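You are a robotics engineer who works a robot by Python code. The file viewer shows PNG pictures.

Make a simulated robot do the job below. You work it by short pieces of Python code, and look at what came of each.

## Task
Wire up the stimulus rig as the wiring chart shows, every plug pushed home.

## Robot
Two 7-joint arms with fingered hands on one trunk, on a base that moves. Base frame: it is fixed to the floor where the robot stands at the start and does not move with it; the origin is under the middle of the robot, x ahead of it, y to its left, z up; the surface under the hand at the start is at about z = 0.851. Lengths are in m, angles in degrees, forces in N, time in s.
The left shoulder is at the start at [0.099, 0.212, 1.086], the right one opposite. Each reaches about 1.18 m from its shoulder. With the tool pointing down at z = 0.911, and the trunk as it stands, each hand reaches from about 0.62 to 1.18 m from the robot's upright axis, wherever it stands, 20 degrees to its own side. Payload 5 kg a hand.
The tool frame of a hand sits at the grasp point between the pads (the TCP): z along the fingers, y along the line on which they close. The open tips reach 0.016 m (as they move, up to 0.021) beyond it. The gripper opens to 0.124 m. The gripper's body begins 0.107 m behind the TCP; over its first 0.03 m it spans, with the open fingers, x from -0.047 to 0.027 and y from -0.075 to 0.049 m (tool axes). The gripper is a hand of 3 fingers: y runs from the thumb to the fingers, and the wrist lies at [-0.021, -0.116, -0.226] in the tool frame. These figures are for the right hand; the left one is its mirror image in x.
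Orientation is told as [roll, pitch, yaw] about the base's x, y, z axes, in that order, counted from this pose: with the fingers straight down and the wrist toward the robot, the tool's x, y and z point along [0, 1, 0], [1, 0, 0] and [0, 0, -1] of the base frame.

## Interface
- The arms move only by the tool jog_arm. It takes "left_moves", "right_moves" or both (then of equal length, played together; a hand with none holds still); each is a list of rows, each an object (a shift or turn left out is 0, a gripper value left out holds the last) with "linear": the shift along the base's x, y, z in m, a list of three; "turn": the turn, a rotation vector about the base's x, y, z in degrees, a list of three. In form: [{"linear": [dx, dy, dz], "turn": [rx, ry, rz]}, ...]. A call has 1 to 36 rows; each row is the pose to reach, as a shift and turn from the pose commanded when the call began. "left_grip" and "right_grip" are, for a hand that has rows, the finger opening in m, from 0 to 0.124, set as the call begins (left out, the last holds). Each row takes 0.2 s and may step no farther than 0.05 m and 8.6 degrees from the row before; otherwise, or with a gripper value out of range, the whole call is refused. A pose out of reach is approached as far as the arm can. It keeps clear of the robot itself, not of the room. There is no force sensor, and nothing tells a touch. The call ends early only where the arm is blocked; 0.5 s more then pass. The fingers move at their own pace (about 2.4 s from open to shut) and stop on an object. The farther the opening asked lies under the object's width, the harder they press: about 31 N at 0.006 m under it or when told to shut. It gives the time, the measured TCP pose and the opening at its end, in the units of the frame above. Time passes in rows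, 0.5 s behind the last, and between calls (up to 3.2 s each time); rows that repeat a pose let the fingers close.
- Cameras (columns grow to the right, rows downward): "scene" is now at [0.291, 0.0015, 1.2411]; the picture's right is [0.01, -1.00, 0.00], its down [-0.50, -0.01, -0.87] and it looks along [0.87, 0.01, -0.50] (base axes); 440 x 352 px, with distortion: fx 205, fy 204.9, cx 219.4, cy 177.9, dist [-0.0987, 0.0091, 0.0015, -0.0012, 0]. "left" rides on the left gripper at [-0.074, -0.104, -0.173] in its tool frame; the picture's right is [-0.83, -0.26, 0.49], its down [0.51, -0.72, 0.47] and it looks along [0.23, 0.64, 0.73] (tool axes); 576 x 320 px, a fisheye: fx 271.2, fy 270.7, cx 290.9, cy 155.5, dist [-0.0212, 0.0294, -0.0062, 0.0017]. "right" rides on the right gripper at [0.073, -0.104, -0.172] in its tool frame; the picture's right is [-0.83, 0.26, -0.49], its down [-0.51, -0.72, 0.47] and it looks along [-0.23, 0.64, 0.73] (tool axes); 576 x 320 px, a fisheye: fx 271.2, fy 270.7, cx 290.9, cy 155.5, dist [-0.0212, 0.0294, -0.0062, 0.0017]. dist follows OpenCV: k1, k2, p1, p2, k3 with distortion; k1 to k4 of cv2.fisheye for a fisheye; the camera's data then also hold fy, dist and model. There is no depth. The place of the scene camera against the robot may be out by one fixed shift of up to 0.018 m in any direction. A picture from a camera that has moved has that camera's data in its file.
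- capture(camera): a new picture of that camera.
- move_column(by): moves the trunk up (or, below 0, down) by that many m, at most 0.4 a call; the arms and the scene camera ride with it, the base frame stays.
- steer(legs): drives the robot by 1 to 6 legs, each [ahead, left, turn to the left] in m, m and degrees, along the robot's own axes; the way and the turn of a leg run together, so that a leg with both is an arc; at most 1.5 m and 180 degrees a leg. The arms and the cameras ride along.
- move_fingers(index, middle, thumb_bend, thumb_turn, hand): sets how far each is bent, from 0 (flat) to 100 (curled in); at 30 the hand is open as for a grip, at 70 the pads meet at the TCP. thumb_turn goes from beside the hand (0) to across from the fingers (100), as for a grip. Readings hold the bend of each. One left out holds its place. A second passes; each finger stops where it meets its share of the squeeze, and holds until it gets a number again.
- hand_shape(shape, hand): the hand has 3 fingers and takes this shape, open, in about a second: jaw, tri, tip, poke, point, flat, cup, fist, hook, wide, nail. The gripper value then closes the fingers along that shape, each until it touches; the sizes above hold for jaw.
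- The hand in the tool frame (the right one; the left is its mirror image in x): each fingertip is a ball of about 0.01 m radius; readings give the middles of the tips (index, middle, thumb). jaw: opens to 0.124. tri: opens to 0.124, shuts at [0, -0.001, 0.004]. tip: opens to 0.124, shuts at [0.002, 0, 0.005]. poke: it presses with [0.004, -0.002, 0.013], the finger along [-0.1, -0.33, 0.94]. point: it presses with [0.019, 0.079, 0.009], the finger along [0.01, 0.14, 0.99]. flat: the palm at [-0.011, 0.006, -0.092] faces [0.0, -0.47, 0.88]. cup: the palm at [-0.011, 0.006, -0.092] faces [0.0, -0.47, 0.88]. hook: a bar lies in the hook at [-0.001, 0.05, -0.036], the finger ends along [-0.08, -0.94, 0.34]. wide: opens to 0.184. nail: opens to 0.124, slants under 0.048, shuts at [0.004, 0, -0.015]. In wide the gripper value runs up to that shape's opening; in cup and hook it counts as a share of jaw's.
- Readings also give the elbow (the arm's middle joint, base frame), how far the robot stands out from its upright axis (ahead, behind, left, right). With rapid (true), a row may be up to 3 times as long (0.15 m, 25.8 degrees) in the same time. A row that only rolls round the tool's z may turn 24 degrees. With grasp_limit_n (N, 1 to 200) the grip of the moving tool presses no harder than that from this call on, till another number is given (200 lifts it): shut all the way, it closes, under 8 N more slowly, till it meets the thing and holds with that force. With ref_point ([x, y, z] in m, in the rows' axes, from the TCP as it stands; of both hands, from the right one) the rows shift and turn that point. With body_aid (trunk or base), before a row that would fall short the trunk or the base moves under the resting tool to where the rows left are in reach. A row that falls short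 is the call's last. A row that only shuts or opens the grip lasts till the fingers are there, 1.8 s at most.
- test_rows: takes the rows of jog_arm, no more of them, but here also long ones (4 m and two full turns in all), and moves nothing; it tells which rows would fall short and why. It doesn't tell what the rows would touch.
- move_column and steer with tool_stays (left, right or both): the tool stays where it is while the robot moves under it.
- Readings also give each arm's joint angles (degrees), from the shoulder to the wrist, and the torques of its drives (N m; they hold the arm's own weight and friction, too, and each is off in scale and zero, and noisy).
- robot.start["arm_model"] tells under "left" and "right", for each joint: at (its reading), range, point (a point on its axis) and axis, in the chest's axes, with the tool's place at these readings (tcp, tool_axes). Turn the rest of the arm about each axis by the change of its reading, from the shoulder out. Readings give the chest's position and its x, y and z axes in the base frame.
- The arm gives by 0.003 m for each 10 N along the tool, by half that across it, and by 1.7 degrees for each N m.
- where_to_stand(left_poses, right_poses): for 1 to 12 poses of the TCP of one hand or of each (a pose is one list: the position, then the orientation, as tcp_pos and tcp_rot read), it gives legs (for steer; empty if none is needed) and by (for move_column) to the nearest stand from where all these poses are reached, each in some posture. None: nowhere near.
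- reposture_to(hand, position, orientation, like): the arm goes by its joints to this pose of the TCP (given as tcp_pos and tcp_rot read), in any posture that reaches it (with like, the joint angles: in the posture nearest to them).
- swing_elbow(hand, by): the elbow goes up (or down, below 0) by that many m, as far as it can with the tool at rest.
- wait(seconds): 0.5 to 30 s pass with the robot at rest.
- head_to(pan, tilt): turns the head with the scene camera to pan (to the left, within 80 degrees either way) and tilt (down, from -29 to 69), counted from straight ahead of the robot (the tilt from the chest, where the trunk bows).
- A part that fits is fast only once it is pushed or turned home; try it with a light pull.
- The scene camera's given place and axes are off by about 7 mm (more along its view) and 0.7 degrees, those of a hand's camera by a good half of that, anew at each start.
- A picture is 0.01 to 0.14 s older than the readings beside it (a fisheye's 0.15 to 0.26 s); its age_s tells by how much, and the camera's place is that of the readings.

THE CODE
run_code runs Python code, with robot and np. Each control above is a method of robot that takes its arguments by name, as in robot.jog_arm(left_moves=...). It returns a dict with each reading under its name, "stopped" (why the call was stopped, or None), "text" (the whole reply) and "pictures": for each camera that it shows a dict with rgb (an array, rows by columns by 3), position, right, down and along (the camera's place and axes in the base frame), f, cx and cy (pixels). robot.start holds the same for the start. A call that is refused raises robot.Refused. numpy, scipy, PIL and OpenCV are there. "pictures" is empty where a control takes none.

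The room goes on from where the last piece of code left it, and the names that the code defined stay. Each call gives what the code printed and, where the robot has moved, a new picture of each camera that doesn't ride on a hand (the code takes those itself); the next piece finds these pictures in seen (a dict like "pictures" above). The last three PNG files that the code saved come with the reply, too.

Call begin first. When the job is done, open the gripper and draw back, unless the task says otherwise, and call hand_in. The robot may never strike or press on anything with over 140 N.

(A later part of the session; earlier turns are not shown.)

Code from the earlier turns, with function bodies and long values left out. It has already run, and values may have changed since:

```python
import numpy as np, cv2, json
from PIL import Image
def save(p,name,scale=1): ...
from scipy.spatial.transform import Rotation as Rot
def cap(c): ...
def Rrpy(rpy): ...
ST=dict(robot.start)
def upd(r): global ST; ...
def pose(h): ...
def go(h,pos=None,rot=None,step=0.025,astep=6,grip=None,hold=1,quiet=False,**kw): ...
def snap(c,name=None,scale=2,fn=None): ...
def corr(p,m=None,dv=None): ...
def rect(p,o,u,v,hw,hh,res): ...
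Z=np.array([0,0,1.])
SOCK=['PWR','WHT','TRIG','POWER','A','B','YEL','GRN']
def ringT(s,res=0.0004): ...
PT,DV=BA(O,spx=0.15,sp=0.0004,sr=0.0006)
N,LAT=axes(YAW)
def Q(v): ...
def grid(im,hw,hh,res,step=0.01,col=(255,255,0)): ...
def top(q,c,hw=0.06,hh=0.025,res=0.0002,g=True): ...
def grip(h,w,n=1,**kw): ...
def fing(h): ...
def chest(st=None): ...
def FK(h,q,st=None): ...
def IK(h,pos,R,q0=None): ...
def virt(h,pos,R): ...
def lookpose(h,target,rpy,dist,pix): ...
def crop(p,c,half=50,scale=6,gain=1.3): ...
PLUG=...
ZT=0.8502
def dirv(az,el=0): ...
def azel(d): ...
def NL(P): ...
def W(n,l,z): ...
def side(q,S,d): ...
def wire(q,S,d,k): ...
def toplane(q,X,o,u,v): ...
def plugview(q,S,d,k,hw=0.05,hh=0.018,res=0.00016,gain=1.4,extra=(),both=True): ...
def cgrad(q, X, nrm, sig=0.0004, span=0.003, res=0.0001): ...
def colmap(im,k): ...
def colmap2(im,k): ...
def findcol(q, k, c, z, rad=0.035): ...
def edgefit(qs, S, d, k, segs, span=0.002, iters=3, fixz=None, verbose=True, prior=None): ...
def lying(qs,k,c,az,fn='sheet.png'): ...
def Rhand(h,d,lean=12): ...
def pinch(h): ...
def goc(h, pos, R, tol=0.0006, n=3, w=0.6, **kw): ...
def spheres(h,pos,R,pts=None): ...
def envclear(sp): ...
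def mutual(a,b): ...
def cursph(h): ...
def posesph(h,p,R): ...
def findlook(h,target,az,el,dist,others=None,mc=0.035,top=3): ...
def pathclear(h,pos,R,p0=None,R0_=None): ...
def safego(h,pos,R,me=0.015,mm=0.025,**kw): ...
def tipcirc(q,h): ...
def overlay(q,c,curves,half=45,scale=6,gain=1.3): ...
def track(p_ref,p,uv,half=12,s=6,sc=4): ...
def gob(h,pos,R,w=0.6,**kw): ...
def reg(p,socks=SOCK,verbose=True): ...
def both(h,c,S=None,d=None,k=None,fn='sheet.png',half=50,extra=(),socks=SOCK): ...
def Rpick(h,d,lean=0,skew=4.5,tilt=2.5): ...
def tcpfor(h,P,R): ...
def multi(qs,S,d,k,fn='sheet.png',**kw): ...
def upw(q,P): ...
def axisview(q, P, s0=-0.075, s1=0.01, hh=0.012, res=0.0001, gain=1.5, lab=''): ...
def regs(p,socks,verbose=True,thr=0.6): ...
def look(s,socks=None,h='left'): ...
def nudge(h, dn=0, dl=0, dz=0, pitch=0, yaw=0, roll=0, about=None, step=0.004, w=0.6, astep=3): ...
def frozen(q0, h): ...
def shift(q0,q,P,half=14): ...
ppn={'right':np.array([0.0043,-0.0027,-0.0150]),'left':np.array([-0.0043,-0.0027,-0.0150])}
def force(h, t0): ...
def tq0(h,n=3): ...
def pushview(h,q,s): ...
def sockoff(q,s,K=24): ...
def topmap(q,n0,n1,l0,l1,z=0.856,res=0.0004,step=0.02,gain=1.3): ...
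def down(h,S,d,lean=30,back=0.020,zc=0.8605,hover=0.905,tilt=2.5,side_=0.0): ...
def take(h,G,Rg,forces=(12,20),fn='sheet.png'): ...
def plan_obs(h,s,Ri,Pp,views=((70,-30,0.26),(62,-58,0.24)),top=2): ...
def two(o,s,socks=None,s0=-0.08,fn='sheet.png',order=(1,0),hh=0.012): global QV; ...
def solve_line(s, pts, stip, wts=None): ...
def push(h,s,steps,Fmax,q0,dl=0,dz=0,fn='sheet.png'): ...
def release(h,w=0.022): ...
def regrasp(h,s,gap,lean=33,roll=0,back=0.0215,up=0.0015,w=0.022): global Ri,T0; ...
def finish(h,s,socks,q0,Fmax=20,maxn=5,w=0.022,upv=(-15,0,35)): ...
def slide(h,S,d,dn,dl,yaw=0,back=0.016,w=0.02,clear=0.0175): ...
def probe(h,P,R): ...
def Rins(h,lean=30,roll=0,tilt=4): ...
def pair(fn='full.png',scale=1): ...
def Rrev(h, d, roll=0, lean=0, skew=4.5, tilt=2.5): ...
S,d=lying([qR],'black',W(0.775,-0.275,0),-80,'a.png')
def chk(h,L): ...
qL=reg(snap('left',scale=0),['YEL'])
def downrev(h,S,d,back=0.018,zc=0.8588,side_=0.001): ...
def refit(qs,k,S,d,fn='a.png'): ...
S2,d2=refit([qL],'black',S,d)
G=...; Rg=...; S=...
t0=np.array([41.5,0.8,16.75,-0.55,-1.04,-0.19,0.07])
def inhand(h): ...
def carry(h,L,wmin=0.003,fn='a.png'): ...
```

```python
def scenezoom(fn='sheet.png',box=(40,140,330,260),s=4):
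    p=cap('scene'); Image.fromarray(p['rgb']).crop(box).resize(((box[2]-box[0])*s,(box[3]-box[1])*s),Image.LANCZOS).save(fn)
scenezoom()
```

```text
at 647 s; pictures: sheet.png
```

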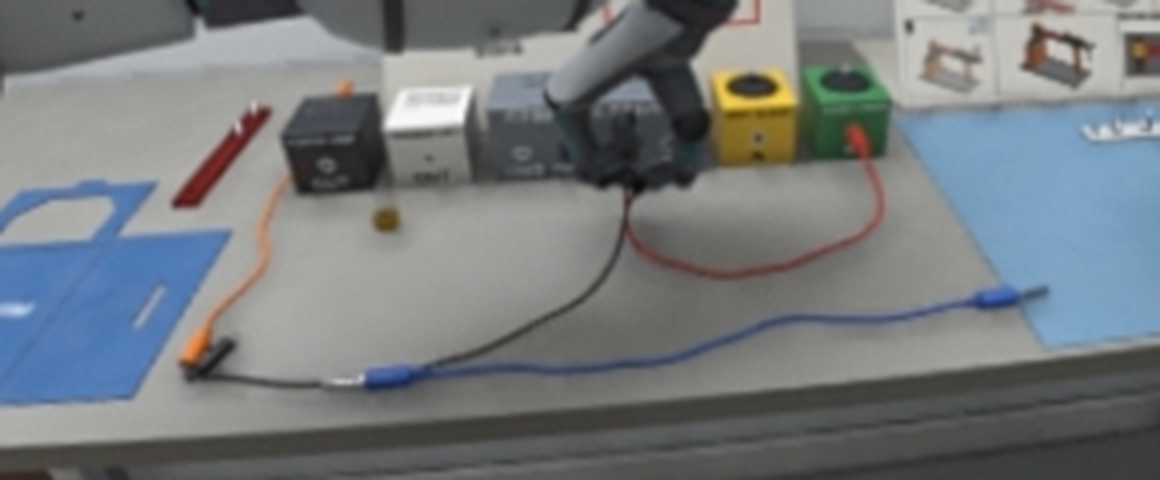

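```python
Ri=Rrev('left',N,-20); rZ=Rot.from_rotvec(np.radians(-20)*N).apply(Z)
Pp=PT['POWER']-N*0.042+rZ*0.004
carry('left',[(W(0.86,-0.035,0.915),Rrev('left',dirv(0),-18)),(Pp-N*0.012+Z*0.02,Ri),(Pp,Ri)])
scenezoom()
OB=plan_obs('left','POWER',Ri,Pp,views=((72,-25,0.26),(72,-32,0.26),(62,-45,0.26)))
```

```text
left NL [ 0.8557 -0.0373  0.9006] err mm [ 0.7 -1.1  0.7] deg [0.  0.1 0.2] tq [44.41, 1.22, 15.32, -4.29, -0.35, -0.66, -0.01]
   w 0.0048 [135.0, 23.2, -100.7, 76.8, 89.6, -104.2, 145.7]
left NL [ 0.8657 -0.0022  0.8869] err mm [ 0.3 -1.2 -2. ] deg [ 0.2  0.  -0.2] tq [44.51, 0.03, 15.32, -3.94, -0.23, -0.66, -0.01]
   w 0.0048 [133.5, 26.4, -99.7, 76.4, 90.5, -104.0, 150.7]
left NL [ 0.8772 -0.0012  0.8676] err mm [-0.4 -0.3 -1.3] deg [ 0.2  0.  -0.2] tq [44.96, 0.95, 15.14, -3.46, -0.28, -0.66, 0.06]
   w 0.0048 [131.8, 25.5, -99.9, 73.8, 89.1, -102.7, 149.3]
view 72 -25 0.26
no pose 0
view 72 -32 0.26
[20, -50, 50] [1.0413 0.0775 0.9753] pix [ 90. 257.] clear 0.025 0.034 [102.  10. -36.  45. 115. -50. -59.]
view 62 -45 0.26
no pose 0
at 652 s; pictures: scene, a.png, sheet.png
```

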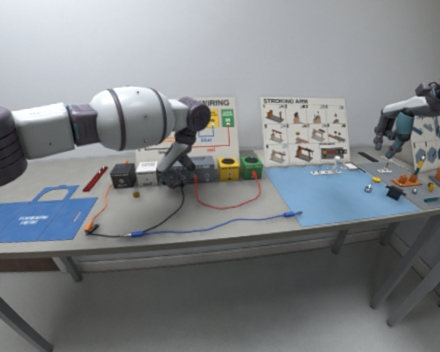

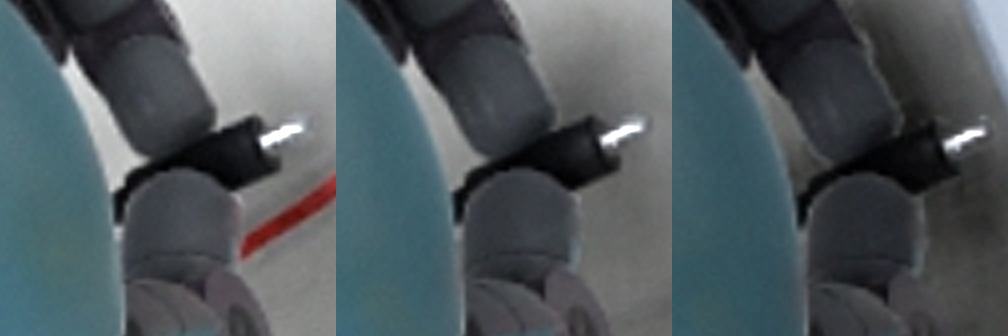

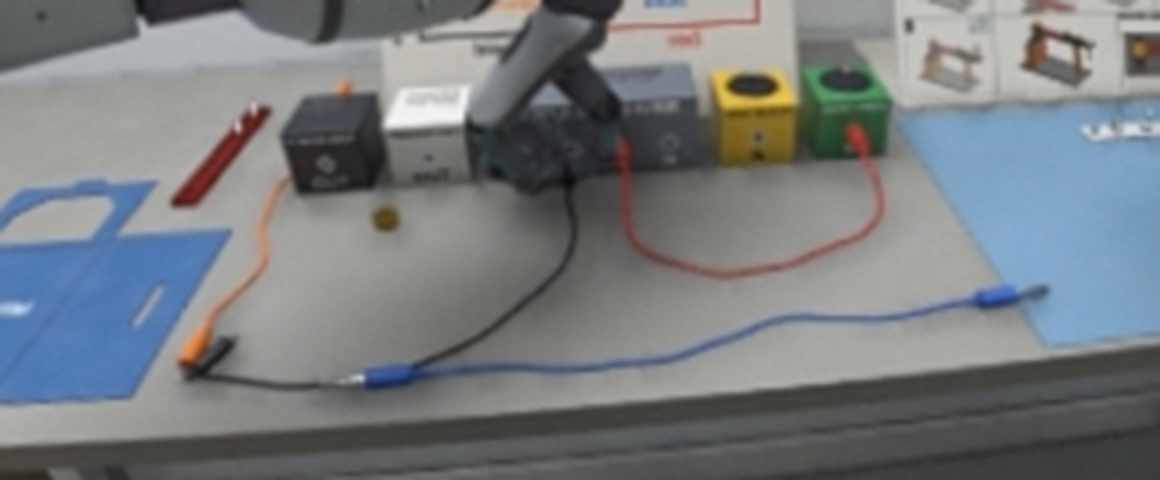

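```python
OB=plan_obs('left','POWER',Ri,Pp,views=((72,-22,0.32),(72,-26,0.30),(72,-20,0.36),(70,-40,0.34),(62,-25,0.30)))
q=corr(snap('left',scale=2)); Image.fromarray(axisview(q,PT['POWER'],s0=-0.06,s1=0.02,hh=0.015,gain=1.8)).save('sheet.png')
```

```text
view 72 -22 0.32
[-20, -50, 80] [ 1.0541 -0.0068  0.9914] pix [ 75. 136.] clear 0.032 0.082 [102.  17. -37.  50. 117. -51. -81.]
[0, -60, 70] [1.0354 0.0112 1.004 ] pix [ 82. 217.] clear 0.026 0.068 [101.  13. -30.  45. 123. -58. -78.]
view 72 -26 0.3
[-10, -50, 70] [1.0589 0.014  0.9894] pix [ 62. 162.] clear 0.026 0.069 [103.  15. -38.  50. 114. -48. -72.]
[0, -50, 70] [1.0348 0.0359 0.979 ] pix [ 98. 195.] clear 0.026 0.048 [104.  13. -37.  45. 117. -57. -72.]
view 72 -20 0.36
[-10, -50, 70] [ 1.0581 -0.0547  0.981 ] pix [ 76. 135.] clear 0.031 0.132 [102.  19. -36.  49. 117. -52. -75.]
[-20, -50, 80] [ 1.0537 -0.0484  0.9947] pix [ 81. 128.] clear 0.040 0.120 [102.  19. -36.  50. 118. -54. -82.]
view 70 -40 0.34
[20, -30, 30] [ 1.0538 -0.0371  0.9834] pix [ 61. 229.] clear 0.029 0.129 [107.  24. -50.  60.  87. -44. -12.]
[10, -30, 40] [ 1.056  -0.0361  0.9877] pix [ 59. 192.] clear 0.030 0.118 [109.  22. -50.  58.  89. -47. -22.]
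view 62 -25 0.3
[-10, -50, 60] [ 1.0346 -0.015   0.9847] pix [ 64. 157.] clear 0.030 0.086 [ 99.  26. -47.  68. 108. -31. -56.]
[-30, -40, 70] [ 1.0457 -0.0352  0.9868] pix [70. 75.] clear 0.037 0.078 [106.  31. -60.  72.  97. -24. -52.]
at 652 s; pictures: left.png, sheet.png
```

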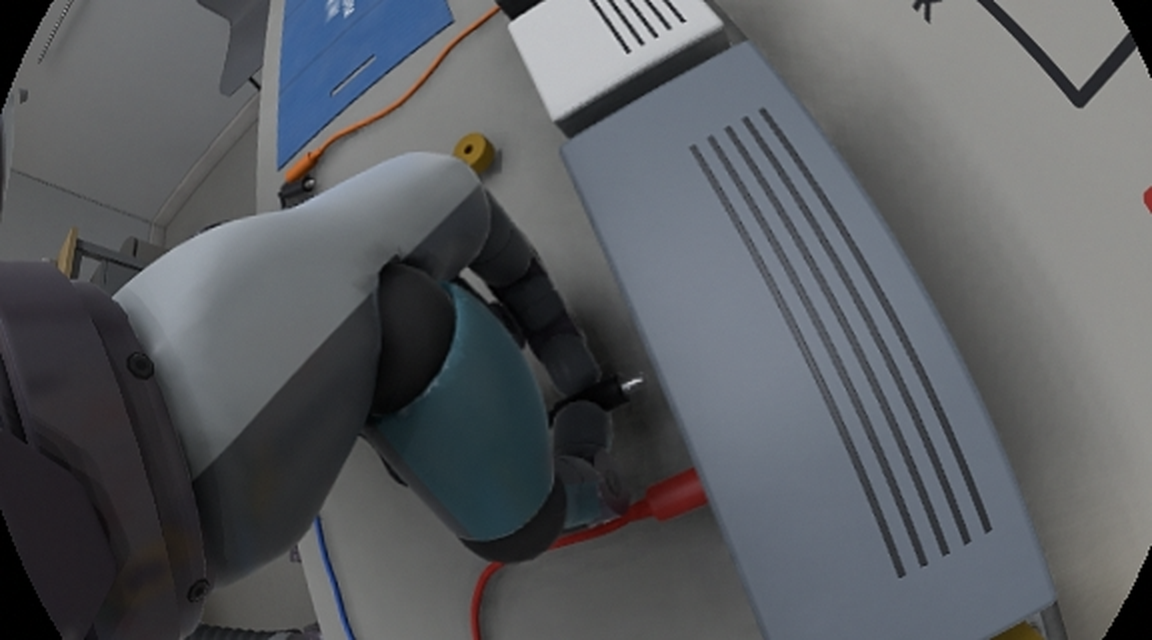

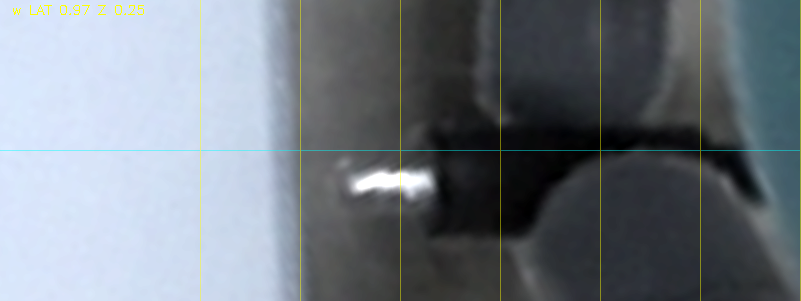

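```python
Image.fromarray(np.vstack([topmap(Q('Lc4'),0.91,1.01,-0.14,0.27,z=0.926,res=0.00035,gain=1.0),topmap(Q('Lc5'),0.91,1.01,-0.14,0.27,z=0.913,res=0.00035,gain=1.0),topmap(q,0.91,1.01,-0.14,0.27,z=0.926,res=0.00035,gain=1.0)])).save('a.png')
VP=[OB[0][0],OB[3][1]]
safego('right',W(0.85,-0.36,1.03),[-10,-35,50],quiet=True)
safego('right',*VP[0],quiet=True); upd(robot.wait(seconds=1.2))
qA=look('POWER',['B','POWER','TRIG'],'right'); save(qA,'right.png',2)
Image.fromarray(axisview(qA,PT['POWER'],s0=-0.06,s1=0.02,hh=0.015,gain=1.8)).save('sheet.png')
```

```text
B score 0.77 [-1.61 -1.36]
   POWER score 0.67 [-0.29 -1.29]
   TRIG score 0.88 [-0.67 -0.73]
at 659 s; pictures: scene, a.png, right.png, sheet.png
```

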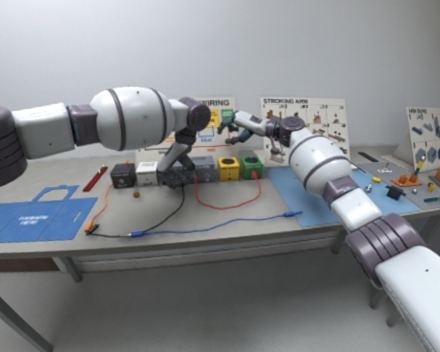

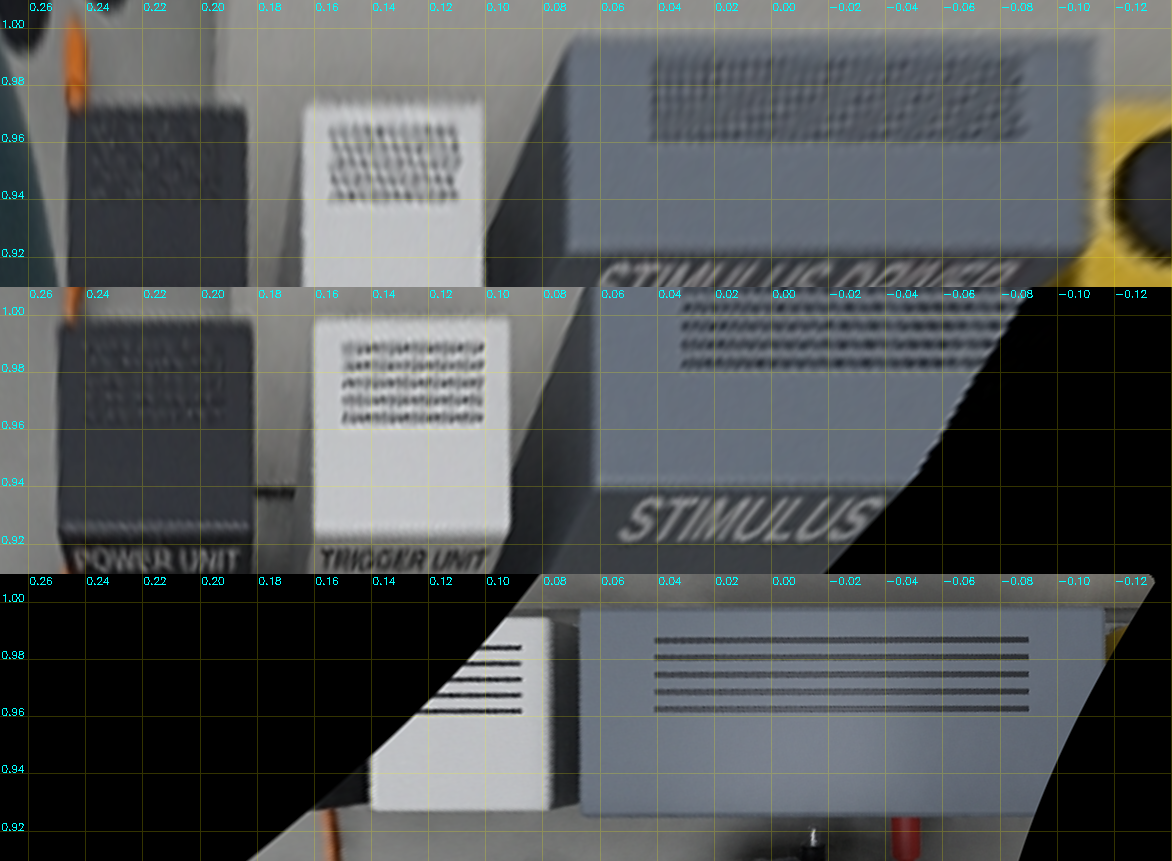

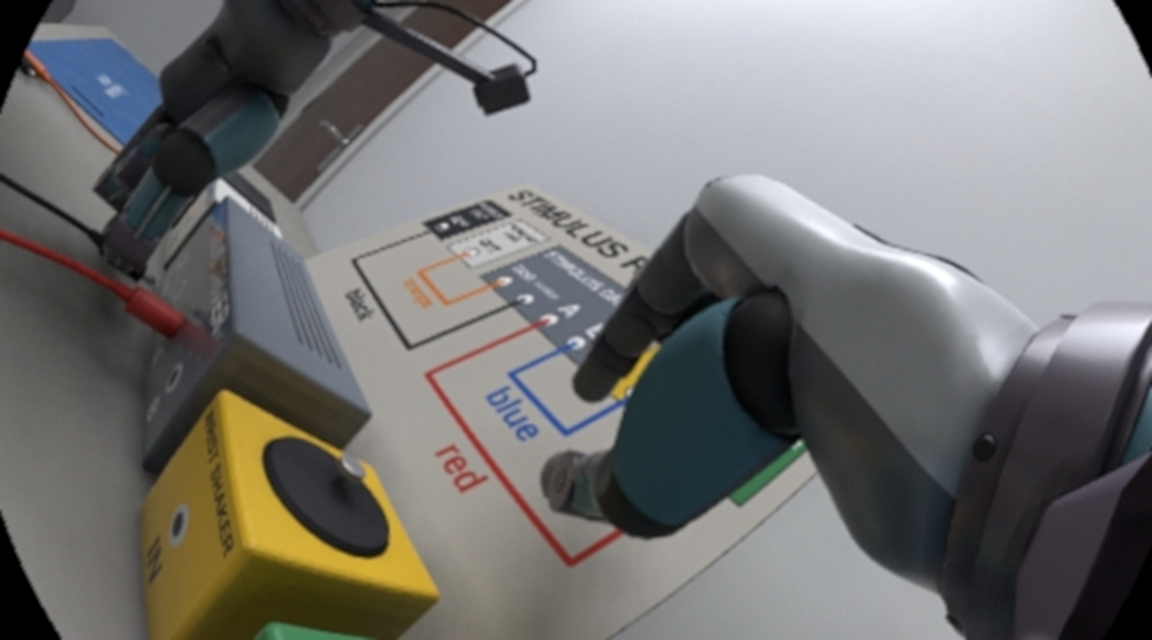

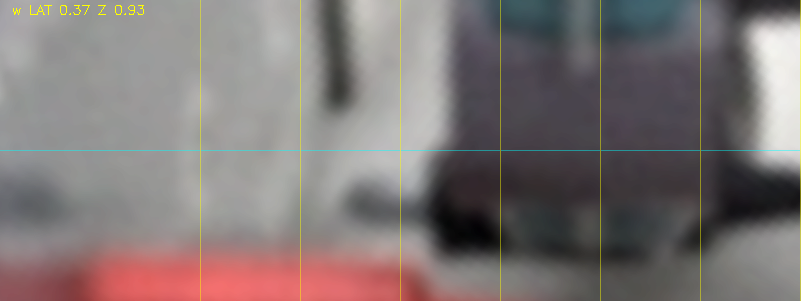

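```python
print({s:np.round(NL(PT[s]),4).tolist() for s in SOCK})
TOPS={'DRV':((PT['POWER']+PT['A'])@LAT/2,0.926,0.0657,0.092),'WHT':(PT['WHT']@LAT,0.913,0.0245,0.034),'PWR':(PT['PWR']@LAT,0.913,0.0245,0.034)}
from scipy.ndimage import gaussian_filter1d
def regtop(q,box,verbose=True):
    l0,z,hv,hb=TOPS[box]; res=0.0001
    im,uv=rect(q,W(0.975,l0,z),LAT,N,hv+0.008,0.016,res); g=gaussian_filter1d(im.astype(float).mean(2).std(0),4,order=1); c=len(g)//2
    a=np.argmax(g[:160]); b=len(g)-160+np.argmin(g[-160:]); off=((a+b)/2-c)*res
    if verbose: print('  top',box,'off %.2f mm, vent length %.1f'%(off*1000,(b-a)*res*1000))
    q=dict(q); q['position']=q['position']-LAT*off; return q
def views2(s,box,socks,fn='sheet.png',h='left'):
    global QV
    o='right' if h=='left' else 'left'
    QV={0:look(s,socks,o),1:regtop(corr(snap(h,scale=0)),box)}
    Image.fromarray(np.vstack([axisview(QV[i],PT[s],s0=-0.07,gain=g) for i,g in ((0,1.5),(1,2.2))])).save(fn)
nudge('left',2,-1.0,5.5)
views2('POWER','DRV',['B','POWER','TRIG'])
Image.fromarray(axisview(QV[1],PT['A'],s0=-0.07,gain=1.5)).save('a.png')
```

```text
{'PWR': [0.9243, 0.2157, 0.8799], 'WHT': [0.9239, 0.1258, 0.88], 'TRIG': [0.9242, 0.0439, 0.8801], 'POWER': [0.9241, -0.0001, 0.8802], 'A': [0.9241, -0.0441, 0.8802], 'B': [0.9242, -0.0881, 0.8802], 'YEL': [0.9242, -0.1701, 0.8803], 'GRN': [0.9241, -0.26, 0.8804]}
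left NL [ 0.8806 -0.0024  0.8732] err NL mm [ 1.  -0.4 -1.2] tq [44.92, 1.31, 15.09, -3.57, -0.23, -0.66, 0.02] w 0.0034
   B score 0.77 [-1.5 -1.3]
   POWER score 0.62 [ 0.12 -1.08]
   TRIG score 0.85 [-0.49 -0.86]
  top DRV off -1.20 mm, vent length 130.4
at 661 s; pictures: scene, sheet.png, a.png
```

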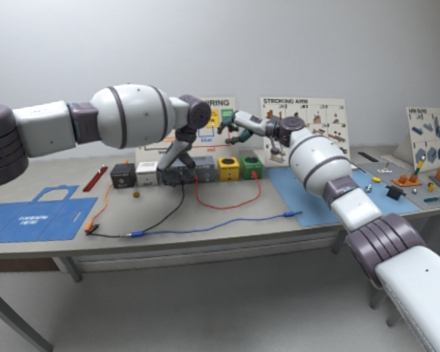

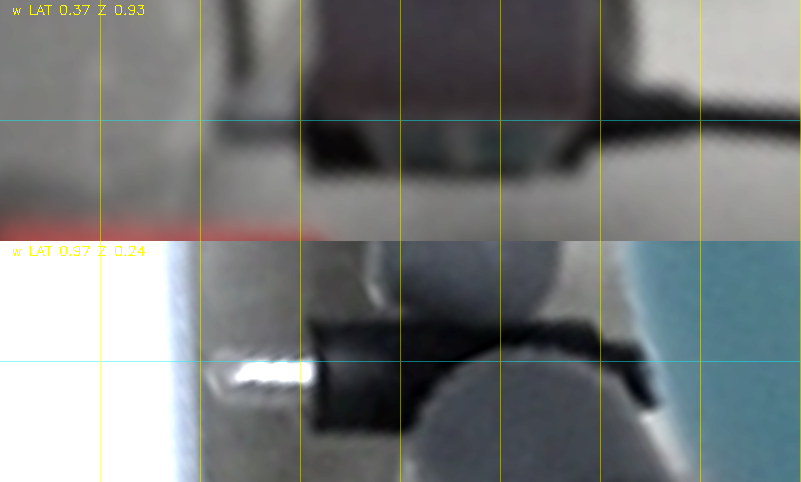

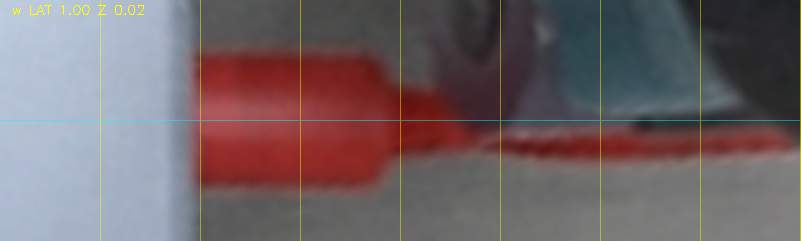

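```python
nudge('left',7,1.8,-0.6)
views2('POWER','DRV',['B','TRIG'])
```

```text
left NL [ 0.8886 -0.0008  0.8731] err NL mm [ 2.  -0.6 -0.7] tq [45.51, 1.09, 14.93, -3.8, -0.29, -0.61, 0.02] w 0.0034
   B score 0.79 [-1.64 -1.51]
   TRIG score 0.74 [-0.62 -0.77]
  top DRV off -1.85 mm, vent length 130.7
at 662 s; pictures: scene, sheet.png
```

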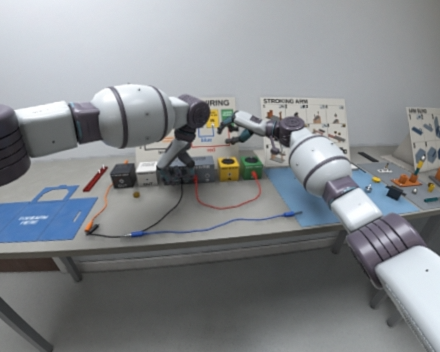

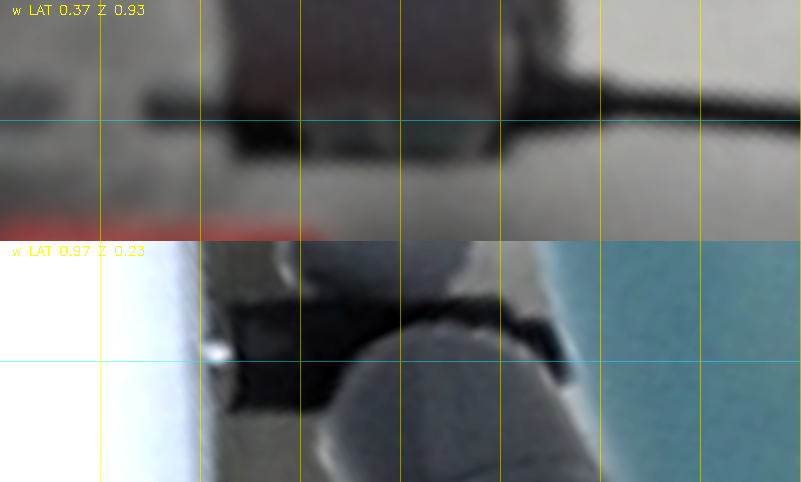

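```python
nudge('left',1.5,-0.1,-1.5)
views2('POWER','DRV',['B','TRIG'],fn='a.png')
T0=tq0('left',2)
```

```text
left NL [ 0.8899 -0.0007  0.8715] err NL mm [ 1.8 -0.4 -0.8] tq [45.5, 1.28, 14.94, -3.63, -0.29, -0.65, 0.03] w 0.0034
   B score 0.77 [-1.51 -1.28]
   TRIG score 0.71 [-0.65 -0.52]
  top DRV off -1.65 mm, vent length 130.3
at 665 s; pictures: scene, a.png
```

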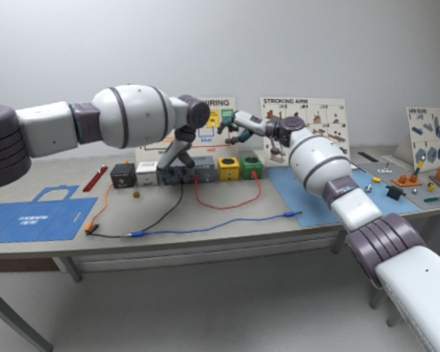

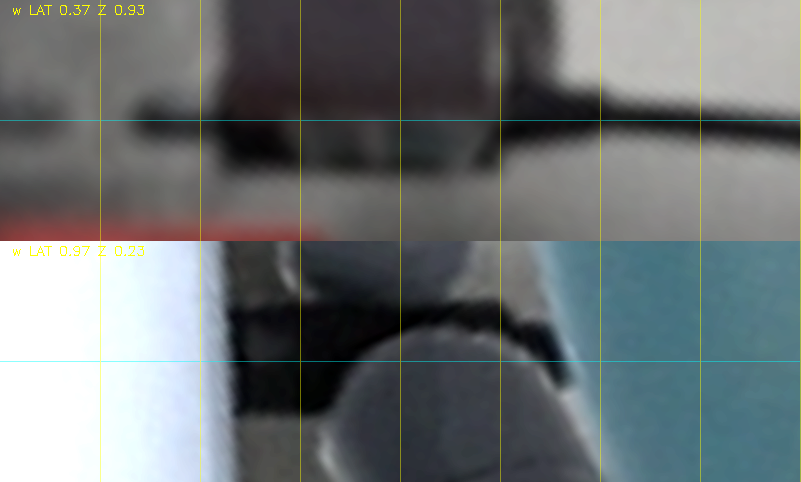

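```python
qA=QV[0]
def pushview(h,q,s):
    qo=corr(snap(h,scale=0))
    if BOX: qo=regtop(qo,BOX,False)
    return np.hstack([axisview(q,PT[s],s0=-0.06,s1=0.025,hh=0.012,res=0.00012),axisview(qo,PT[s],s0=-0.05,s1=0.01,hh=0.012,res=0.00012,gain=2.0)])
BOX='DRV'
push('left','POWER',(3,2,2),5,qA,dz=-0.4)
```

```text
left NL [ 0.8915 -0.0008  0.8709] err NL mm [ 0.4 -0.5 -1. ] tq [45.62, 1.21, 14.87, -3.59, -0.28, -0.62, 0.05] w 0.0034
   F [ 0.1 -0.1  0.1]
left NL [ 0.893  -0.0011  0.8721] err NL mm [-0.1 -0.8  0.2] tq [45.74, 1.05, 15.01, -3.97, -0.45, -0.38, 0.05] w 0.0034
   F [ 1.3 -0.5 -0. ]
left NL [ 0.8957 -0.0006  0.8724] err NL mm [ 0.6 -0.3  0.5] tq [46.08, 1.18, 15.05, -4.33, -0.72, -0.03, 0.1] w 0.0034
   F [ 3.  -0.9 -0.3]
at 669 s; pictures: scene, sheet.png
```

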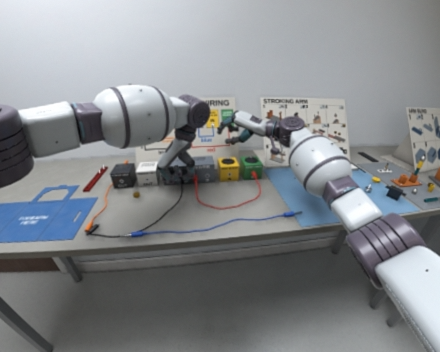

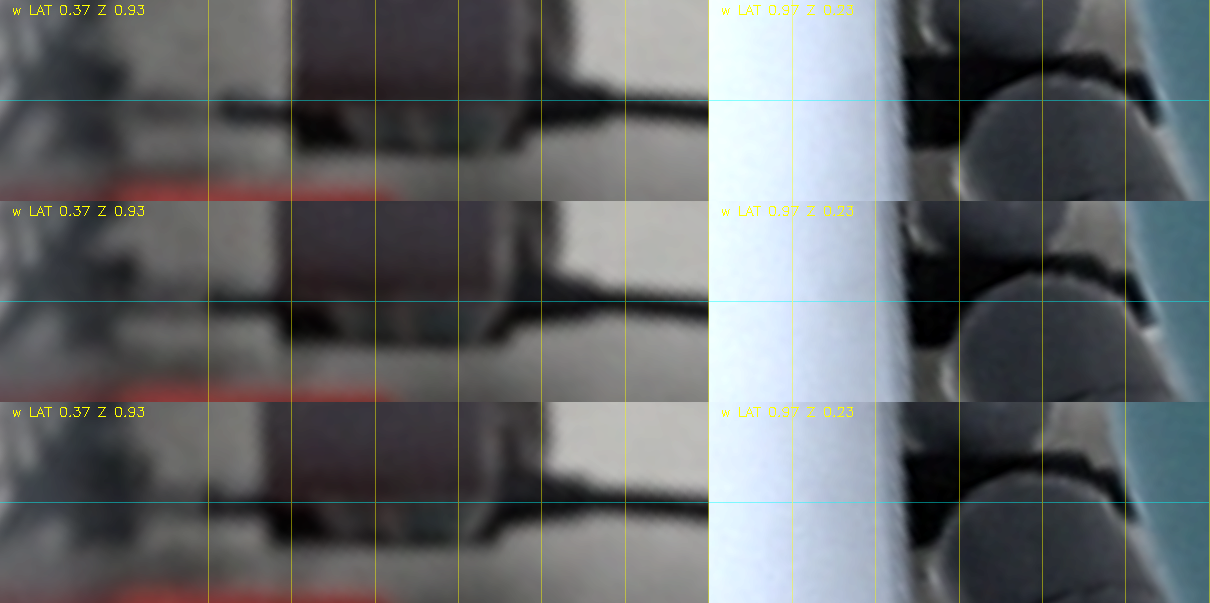

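```python
grip('left',0.0,2,grasp_limit_n=18); upd(robot.wait(seconds=0.5)); fing('left')
push('left','POWER',(2,2,2,2),12,qA)
```

```text
left nail w 0.0027 bend [75.0, 100.0, 50.0, 100.0] tips [[-0.0058, 0.0102, -0.0137], [0.0131, -0.003, -0.0707], [-0.0027, -0.0139, -0.0168]]
left NL [0.896  0.0004 0.8739] err NL mm [-1.1  0.7  2. ] tq [46.45, 1.45, 14.95, -5.09, -1.1, 0.08, 0.16] w 0.0027
   F [ 4.6 -0.4 -0.1]
left NL [ 0.8976 -0.0009  0.8728] err NL mm [-1.5 -0.6  0.9] tq [46.85, 1.52, 14.9, -5.44, -1.32, 0.48, 0.23] w 0.0023
   F [ 6.4 -1.  -0.5]
left NL [0.8996 0.0013 0.8722] err NL mm [-1.5  1.6  0.3] tq [48.56, 1.62, 15.73, -6.57, -2.04, 1.4, 0.37] w 0.0023
   F [11.  -2.3  0.2]
left NL [ 0.9009 -0.0004  0.8742] err NL mm [-2.2 -0.1  2.3] tq [46.75, 3.11, 14.18, -7.14, -2.13, 0.76, 0.39] w 0.0023
   F [ 9.9  0.4 -1.5]
at 675 s; pictures: scene, sheet.png
```

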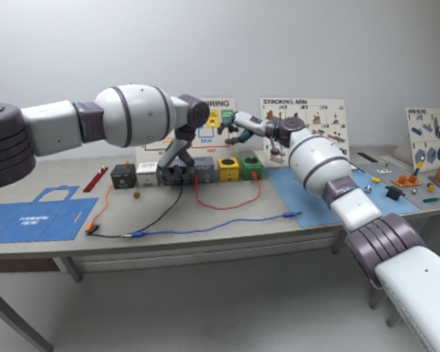

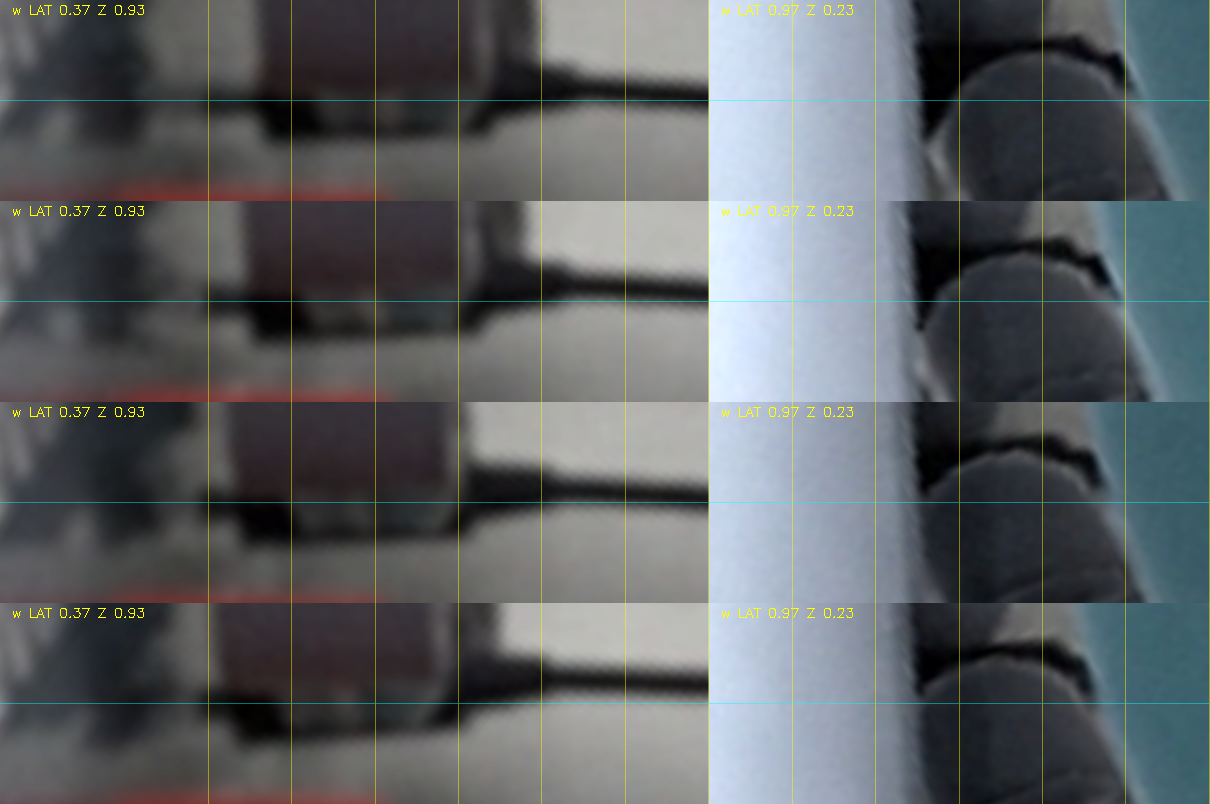

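```python
nudge('left',-1.5,-0.3,-2.0); print(force('left',T0))
grip('left',0.0,2,grasp_limit_n=30); upd(robot.wait(seconds=0.5)); fing('left')
push('left','POWER',(0.1,2,2,2),15,qA)
```

```text
left NL [ 0.902  -0.0006  0.8723] err NL mm [ 0.4 -0.   2.4] tq [44.77, 2.76, 13.56, -6.08, -1.52, 0.38, 0.29] w 0.0031
[ 7.1  0.4 -3.1]
left nail w 0.0018 bend [75.0, 100.0, 50.0, 100.0] tips [[-0.006, 0.0092, -0.0142], [0.0131, -0.003, -0.0707], [-0.0027, -0.0139, -0.0168]]
left NL [ 0.9018 -0.001   0.8724] err NL mm [ 0.1 -0.4  2.5] tq [44.66, 3.48, 13.31, -6.71, -1.63, 0.21, 0.33] w 0.0018
   F [ 7.1  1.4 -3.1]
left NL [ 0.9023 -0.0013  0.873 ] err NL mm [-1.4 -0.7  3.1] tq [44.36, 2.98, 13.05, -6.78, -1.78, 0.61, 0.34] w 0.0018
   F [ 8.7  0.6 -4.1]
left NL [ 0.9031 -0.0012  0.8729] err NL mm [-2.6 -0.6  3. ] tq [44.11, 3.34, 12.97, -6.54, -1.75, 0.7, 0.33] w 0.0018
   F [ 8.8  0.4 -4.6]
left NL [0.9053 0.0003 0.872 ] err NL mm [-2.4  0.9  2.1] tq [45.11, 3.8, 13.32, -7.43, -2.28, 1.32, 0.44] w 0.0017
   F [12.1 -0.2 -4.4]
at 683 s; pictures: scene, sheet.png
```

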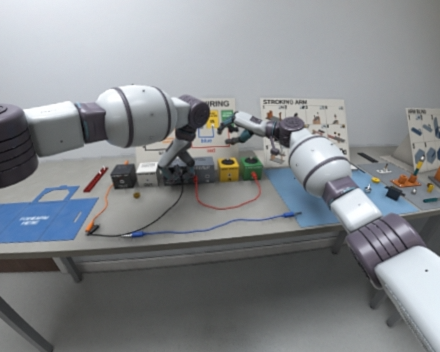

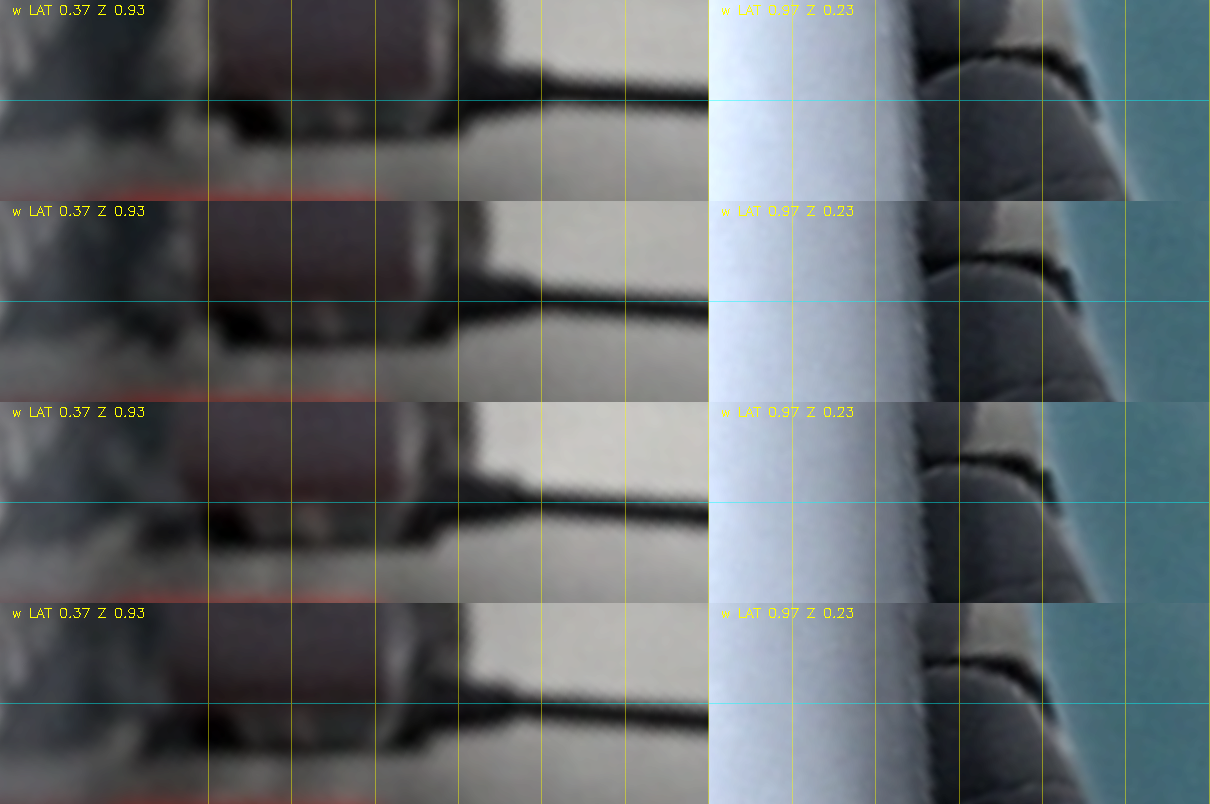

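```python
nudge('left',0,0,1.0)
finish('left','POWER',['B','TRIG'],qA,Fmax=15,maxn=2,w=0.019,upv=(-20,3,35))
q=regtop(corr(snap('left',scale=0)),'DRV'); Image.fromarray(np.vstack([axisview(q,PT[s],s0=-0.07,gain=2.0) for s in ('POWER','A')])).save('a.png')
```

```text
left NL [0.9052 0.0003 0.8721] err NL mm [-2.5  0.9  1.2] tq [45.71, 2.76, 13.59, -7.33, -2.06, 0.9, 0.4] w 0.0017
left NL [0.9053 0.0002 0.8721] err NL mm [-4.4  0.8  1.2] tq [47.41, 3.9, 14.33, -8.73, -3.02, 2.08, 0.59] w 0.0016
   F [16.4 -1.1 -2.8]
left NL [0.904  0.0003 0.8717] err NL mm [-0.7  0.8  0.8] tq [44.08, 3.03, 12.69, -5.93, -1.23, -0.37, 0.22] w 0.0015
   F [ 4.3  2.2 -3.2]
left NL [ 0.9035 -0.0001  0.8719] err NL mm [1.  0.5 1. ] tq [43.83, 1.38, 13.26, -4.4, -0.45, -0.76, 0.09] w 0.0016
   F [ 0.6  1.3 -2.4]
left NL [ 0.9026 -0.0011  0.8728] err NL mm [ 1.3 -0.6  1.9] tq [43.06, 1.62, 12.95, -4.14, -0.24, -1.1, 0.05] w 0.0021
   F [-0.9  1.9 -2.8]
left NL [ 0.9025 -0.001   0.873 ] err NL mm [ 2.4 -0.4  2.1] tq [42.87, 1.1, 12.87, -3.21, 0.22, -1.44, -0.09] w 0.0021
   F [-3.4  1.8 -2.5]
moved back mm [-2.8 -1.2  0.9]
left NL [ 0.9028 -0.0014  0.8728] err NL mm [-0.3 -0.8  1.9] tq [43.86, 2.45, 13.35, -5.07, -1.06, 0.31, 0.2] w 0.002
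   F [ 5.4 -0.2 -4. ]
left NL [ 0.9031 -0.0016  0.8733] err NL mm [-2.  -1.   2.4] tq [43.68, 1.64, 13.31, -6.14, -1.43, 0.84, 0.28] w 0.0019
   F [ 8.1 -0.9 -4.8]
left NL [ 0.9043 -0.0007  0.8716] err NL mm [-2.8 -0.1  0.7] tq [45.19, 2.51, 13.7, -6.5, -1.85, 1.18, 0.33] w 0.0018
   F [10.2 -1.1 -3.8]
left NL [ 0.9041 -0.0006  0.8716] err NL mm [0.1 0.  0.7] tq [42.21, 0.79, 12.67, -3.82, -0.06, -0.81, -0.06] w 0.0019
left nail w 0.0203 bend [72.0, 93.0, 50.0, 100.0] tips [[-0.0045, 0.02, -0.0147], [0.0126, -0.0038, -0.0572], [-0.0029, -0.0203, -0.0158]]
left NL [ 0.9021 -0.0016  0.8737] err NL mm [ 1.1 -1.  -1.2] tq [45.25, 0.43, 14.55, -3.75, -0.3, -0.61, 0.0] w 0.0203
left NL [0.8811 0.0034 0.9089] err NL mm [ 0.1  0.9 -1. ] tq [44.33, 0.11, 14.99, -4.03, -0.27, -0.64, 0.0] w 0.0202
   B score 0.78 [-1.17 -1.38]
   TRIG score 0.90 [-0.06 -1.2 ]
  top DRV off -2.40 mm, vent length 130.4
at 702 s; pictures: scene, sheet.png, a.png
```

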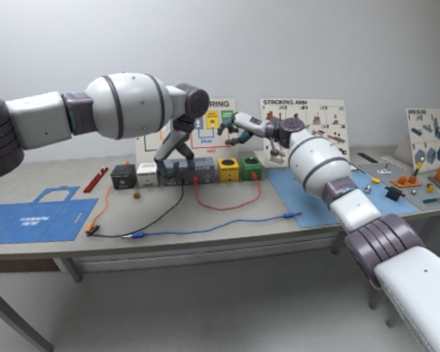

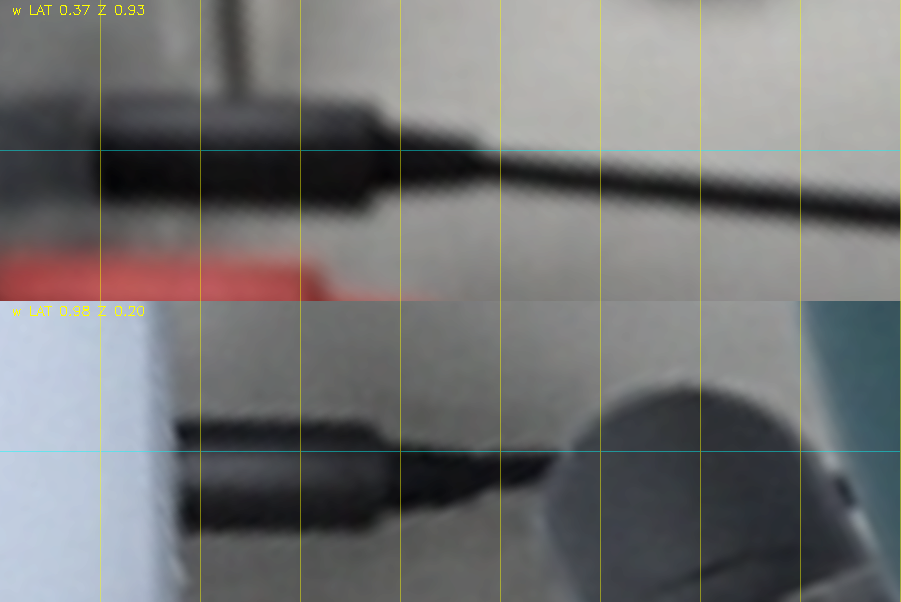

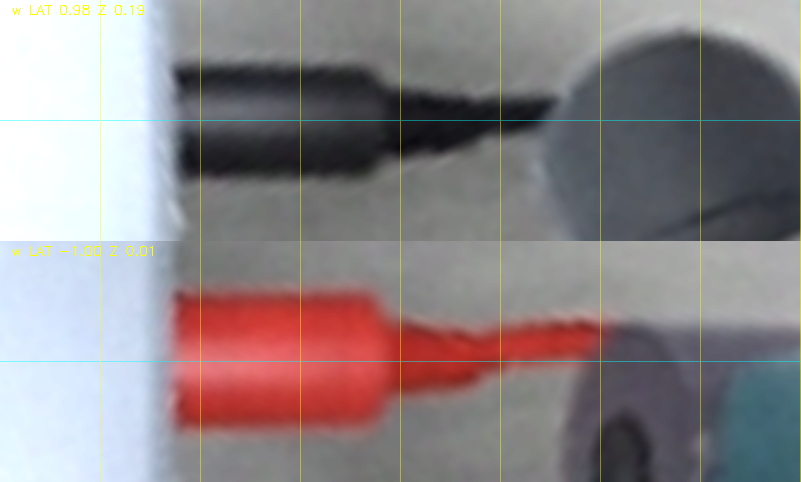

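```python
safego('right',W(0.88,-0.33,1.03),[-10,-35,50],quiet=True)
go('left',W(0.83,0.08,0.95),Rrpy([0,0,70]),quiet=True)
go('left',W(0.78,0.30,0.95),Rrpy([0,0,15]),quiet=True); upd(robot.wait(seconds=1))
qL=reg(snap('left','m1'),['PWR','WHT','TRIG'])
Image.fromarray(topmap(qL,0.63,0.94,-0.05,0.40)).save('sheet.png')
```

```text
left reg ['PWR', 'WHT', 'TRIG'] [ 0.9  0.3 -0.3] [0.01 0.   0.06] res [ 0.08 -0.03 -0.02  0.03 -0.09 -0.  ]
at 710 s; pictures: scene, m1.png, sheet.png
```

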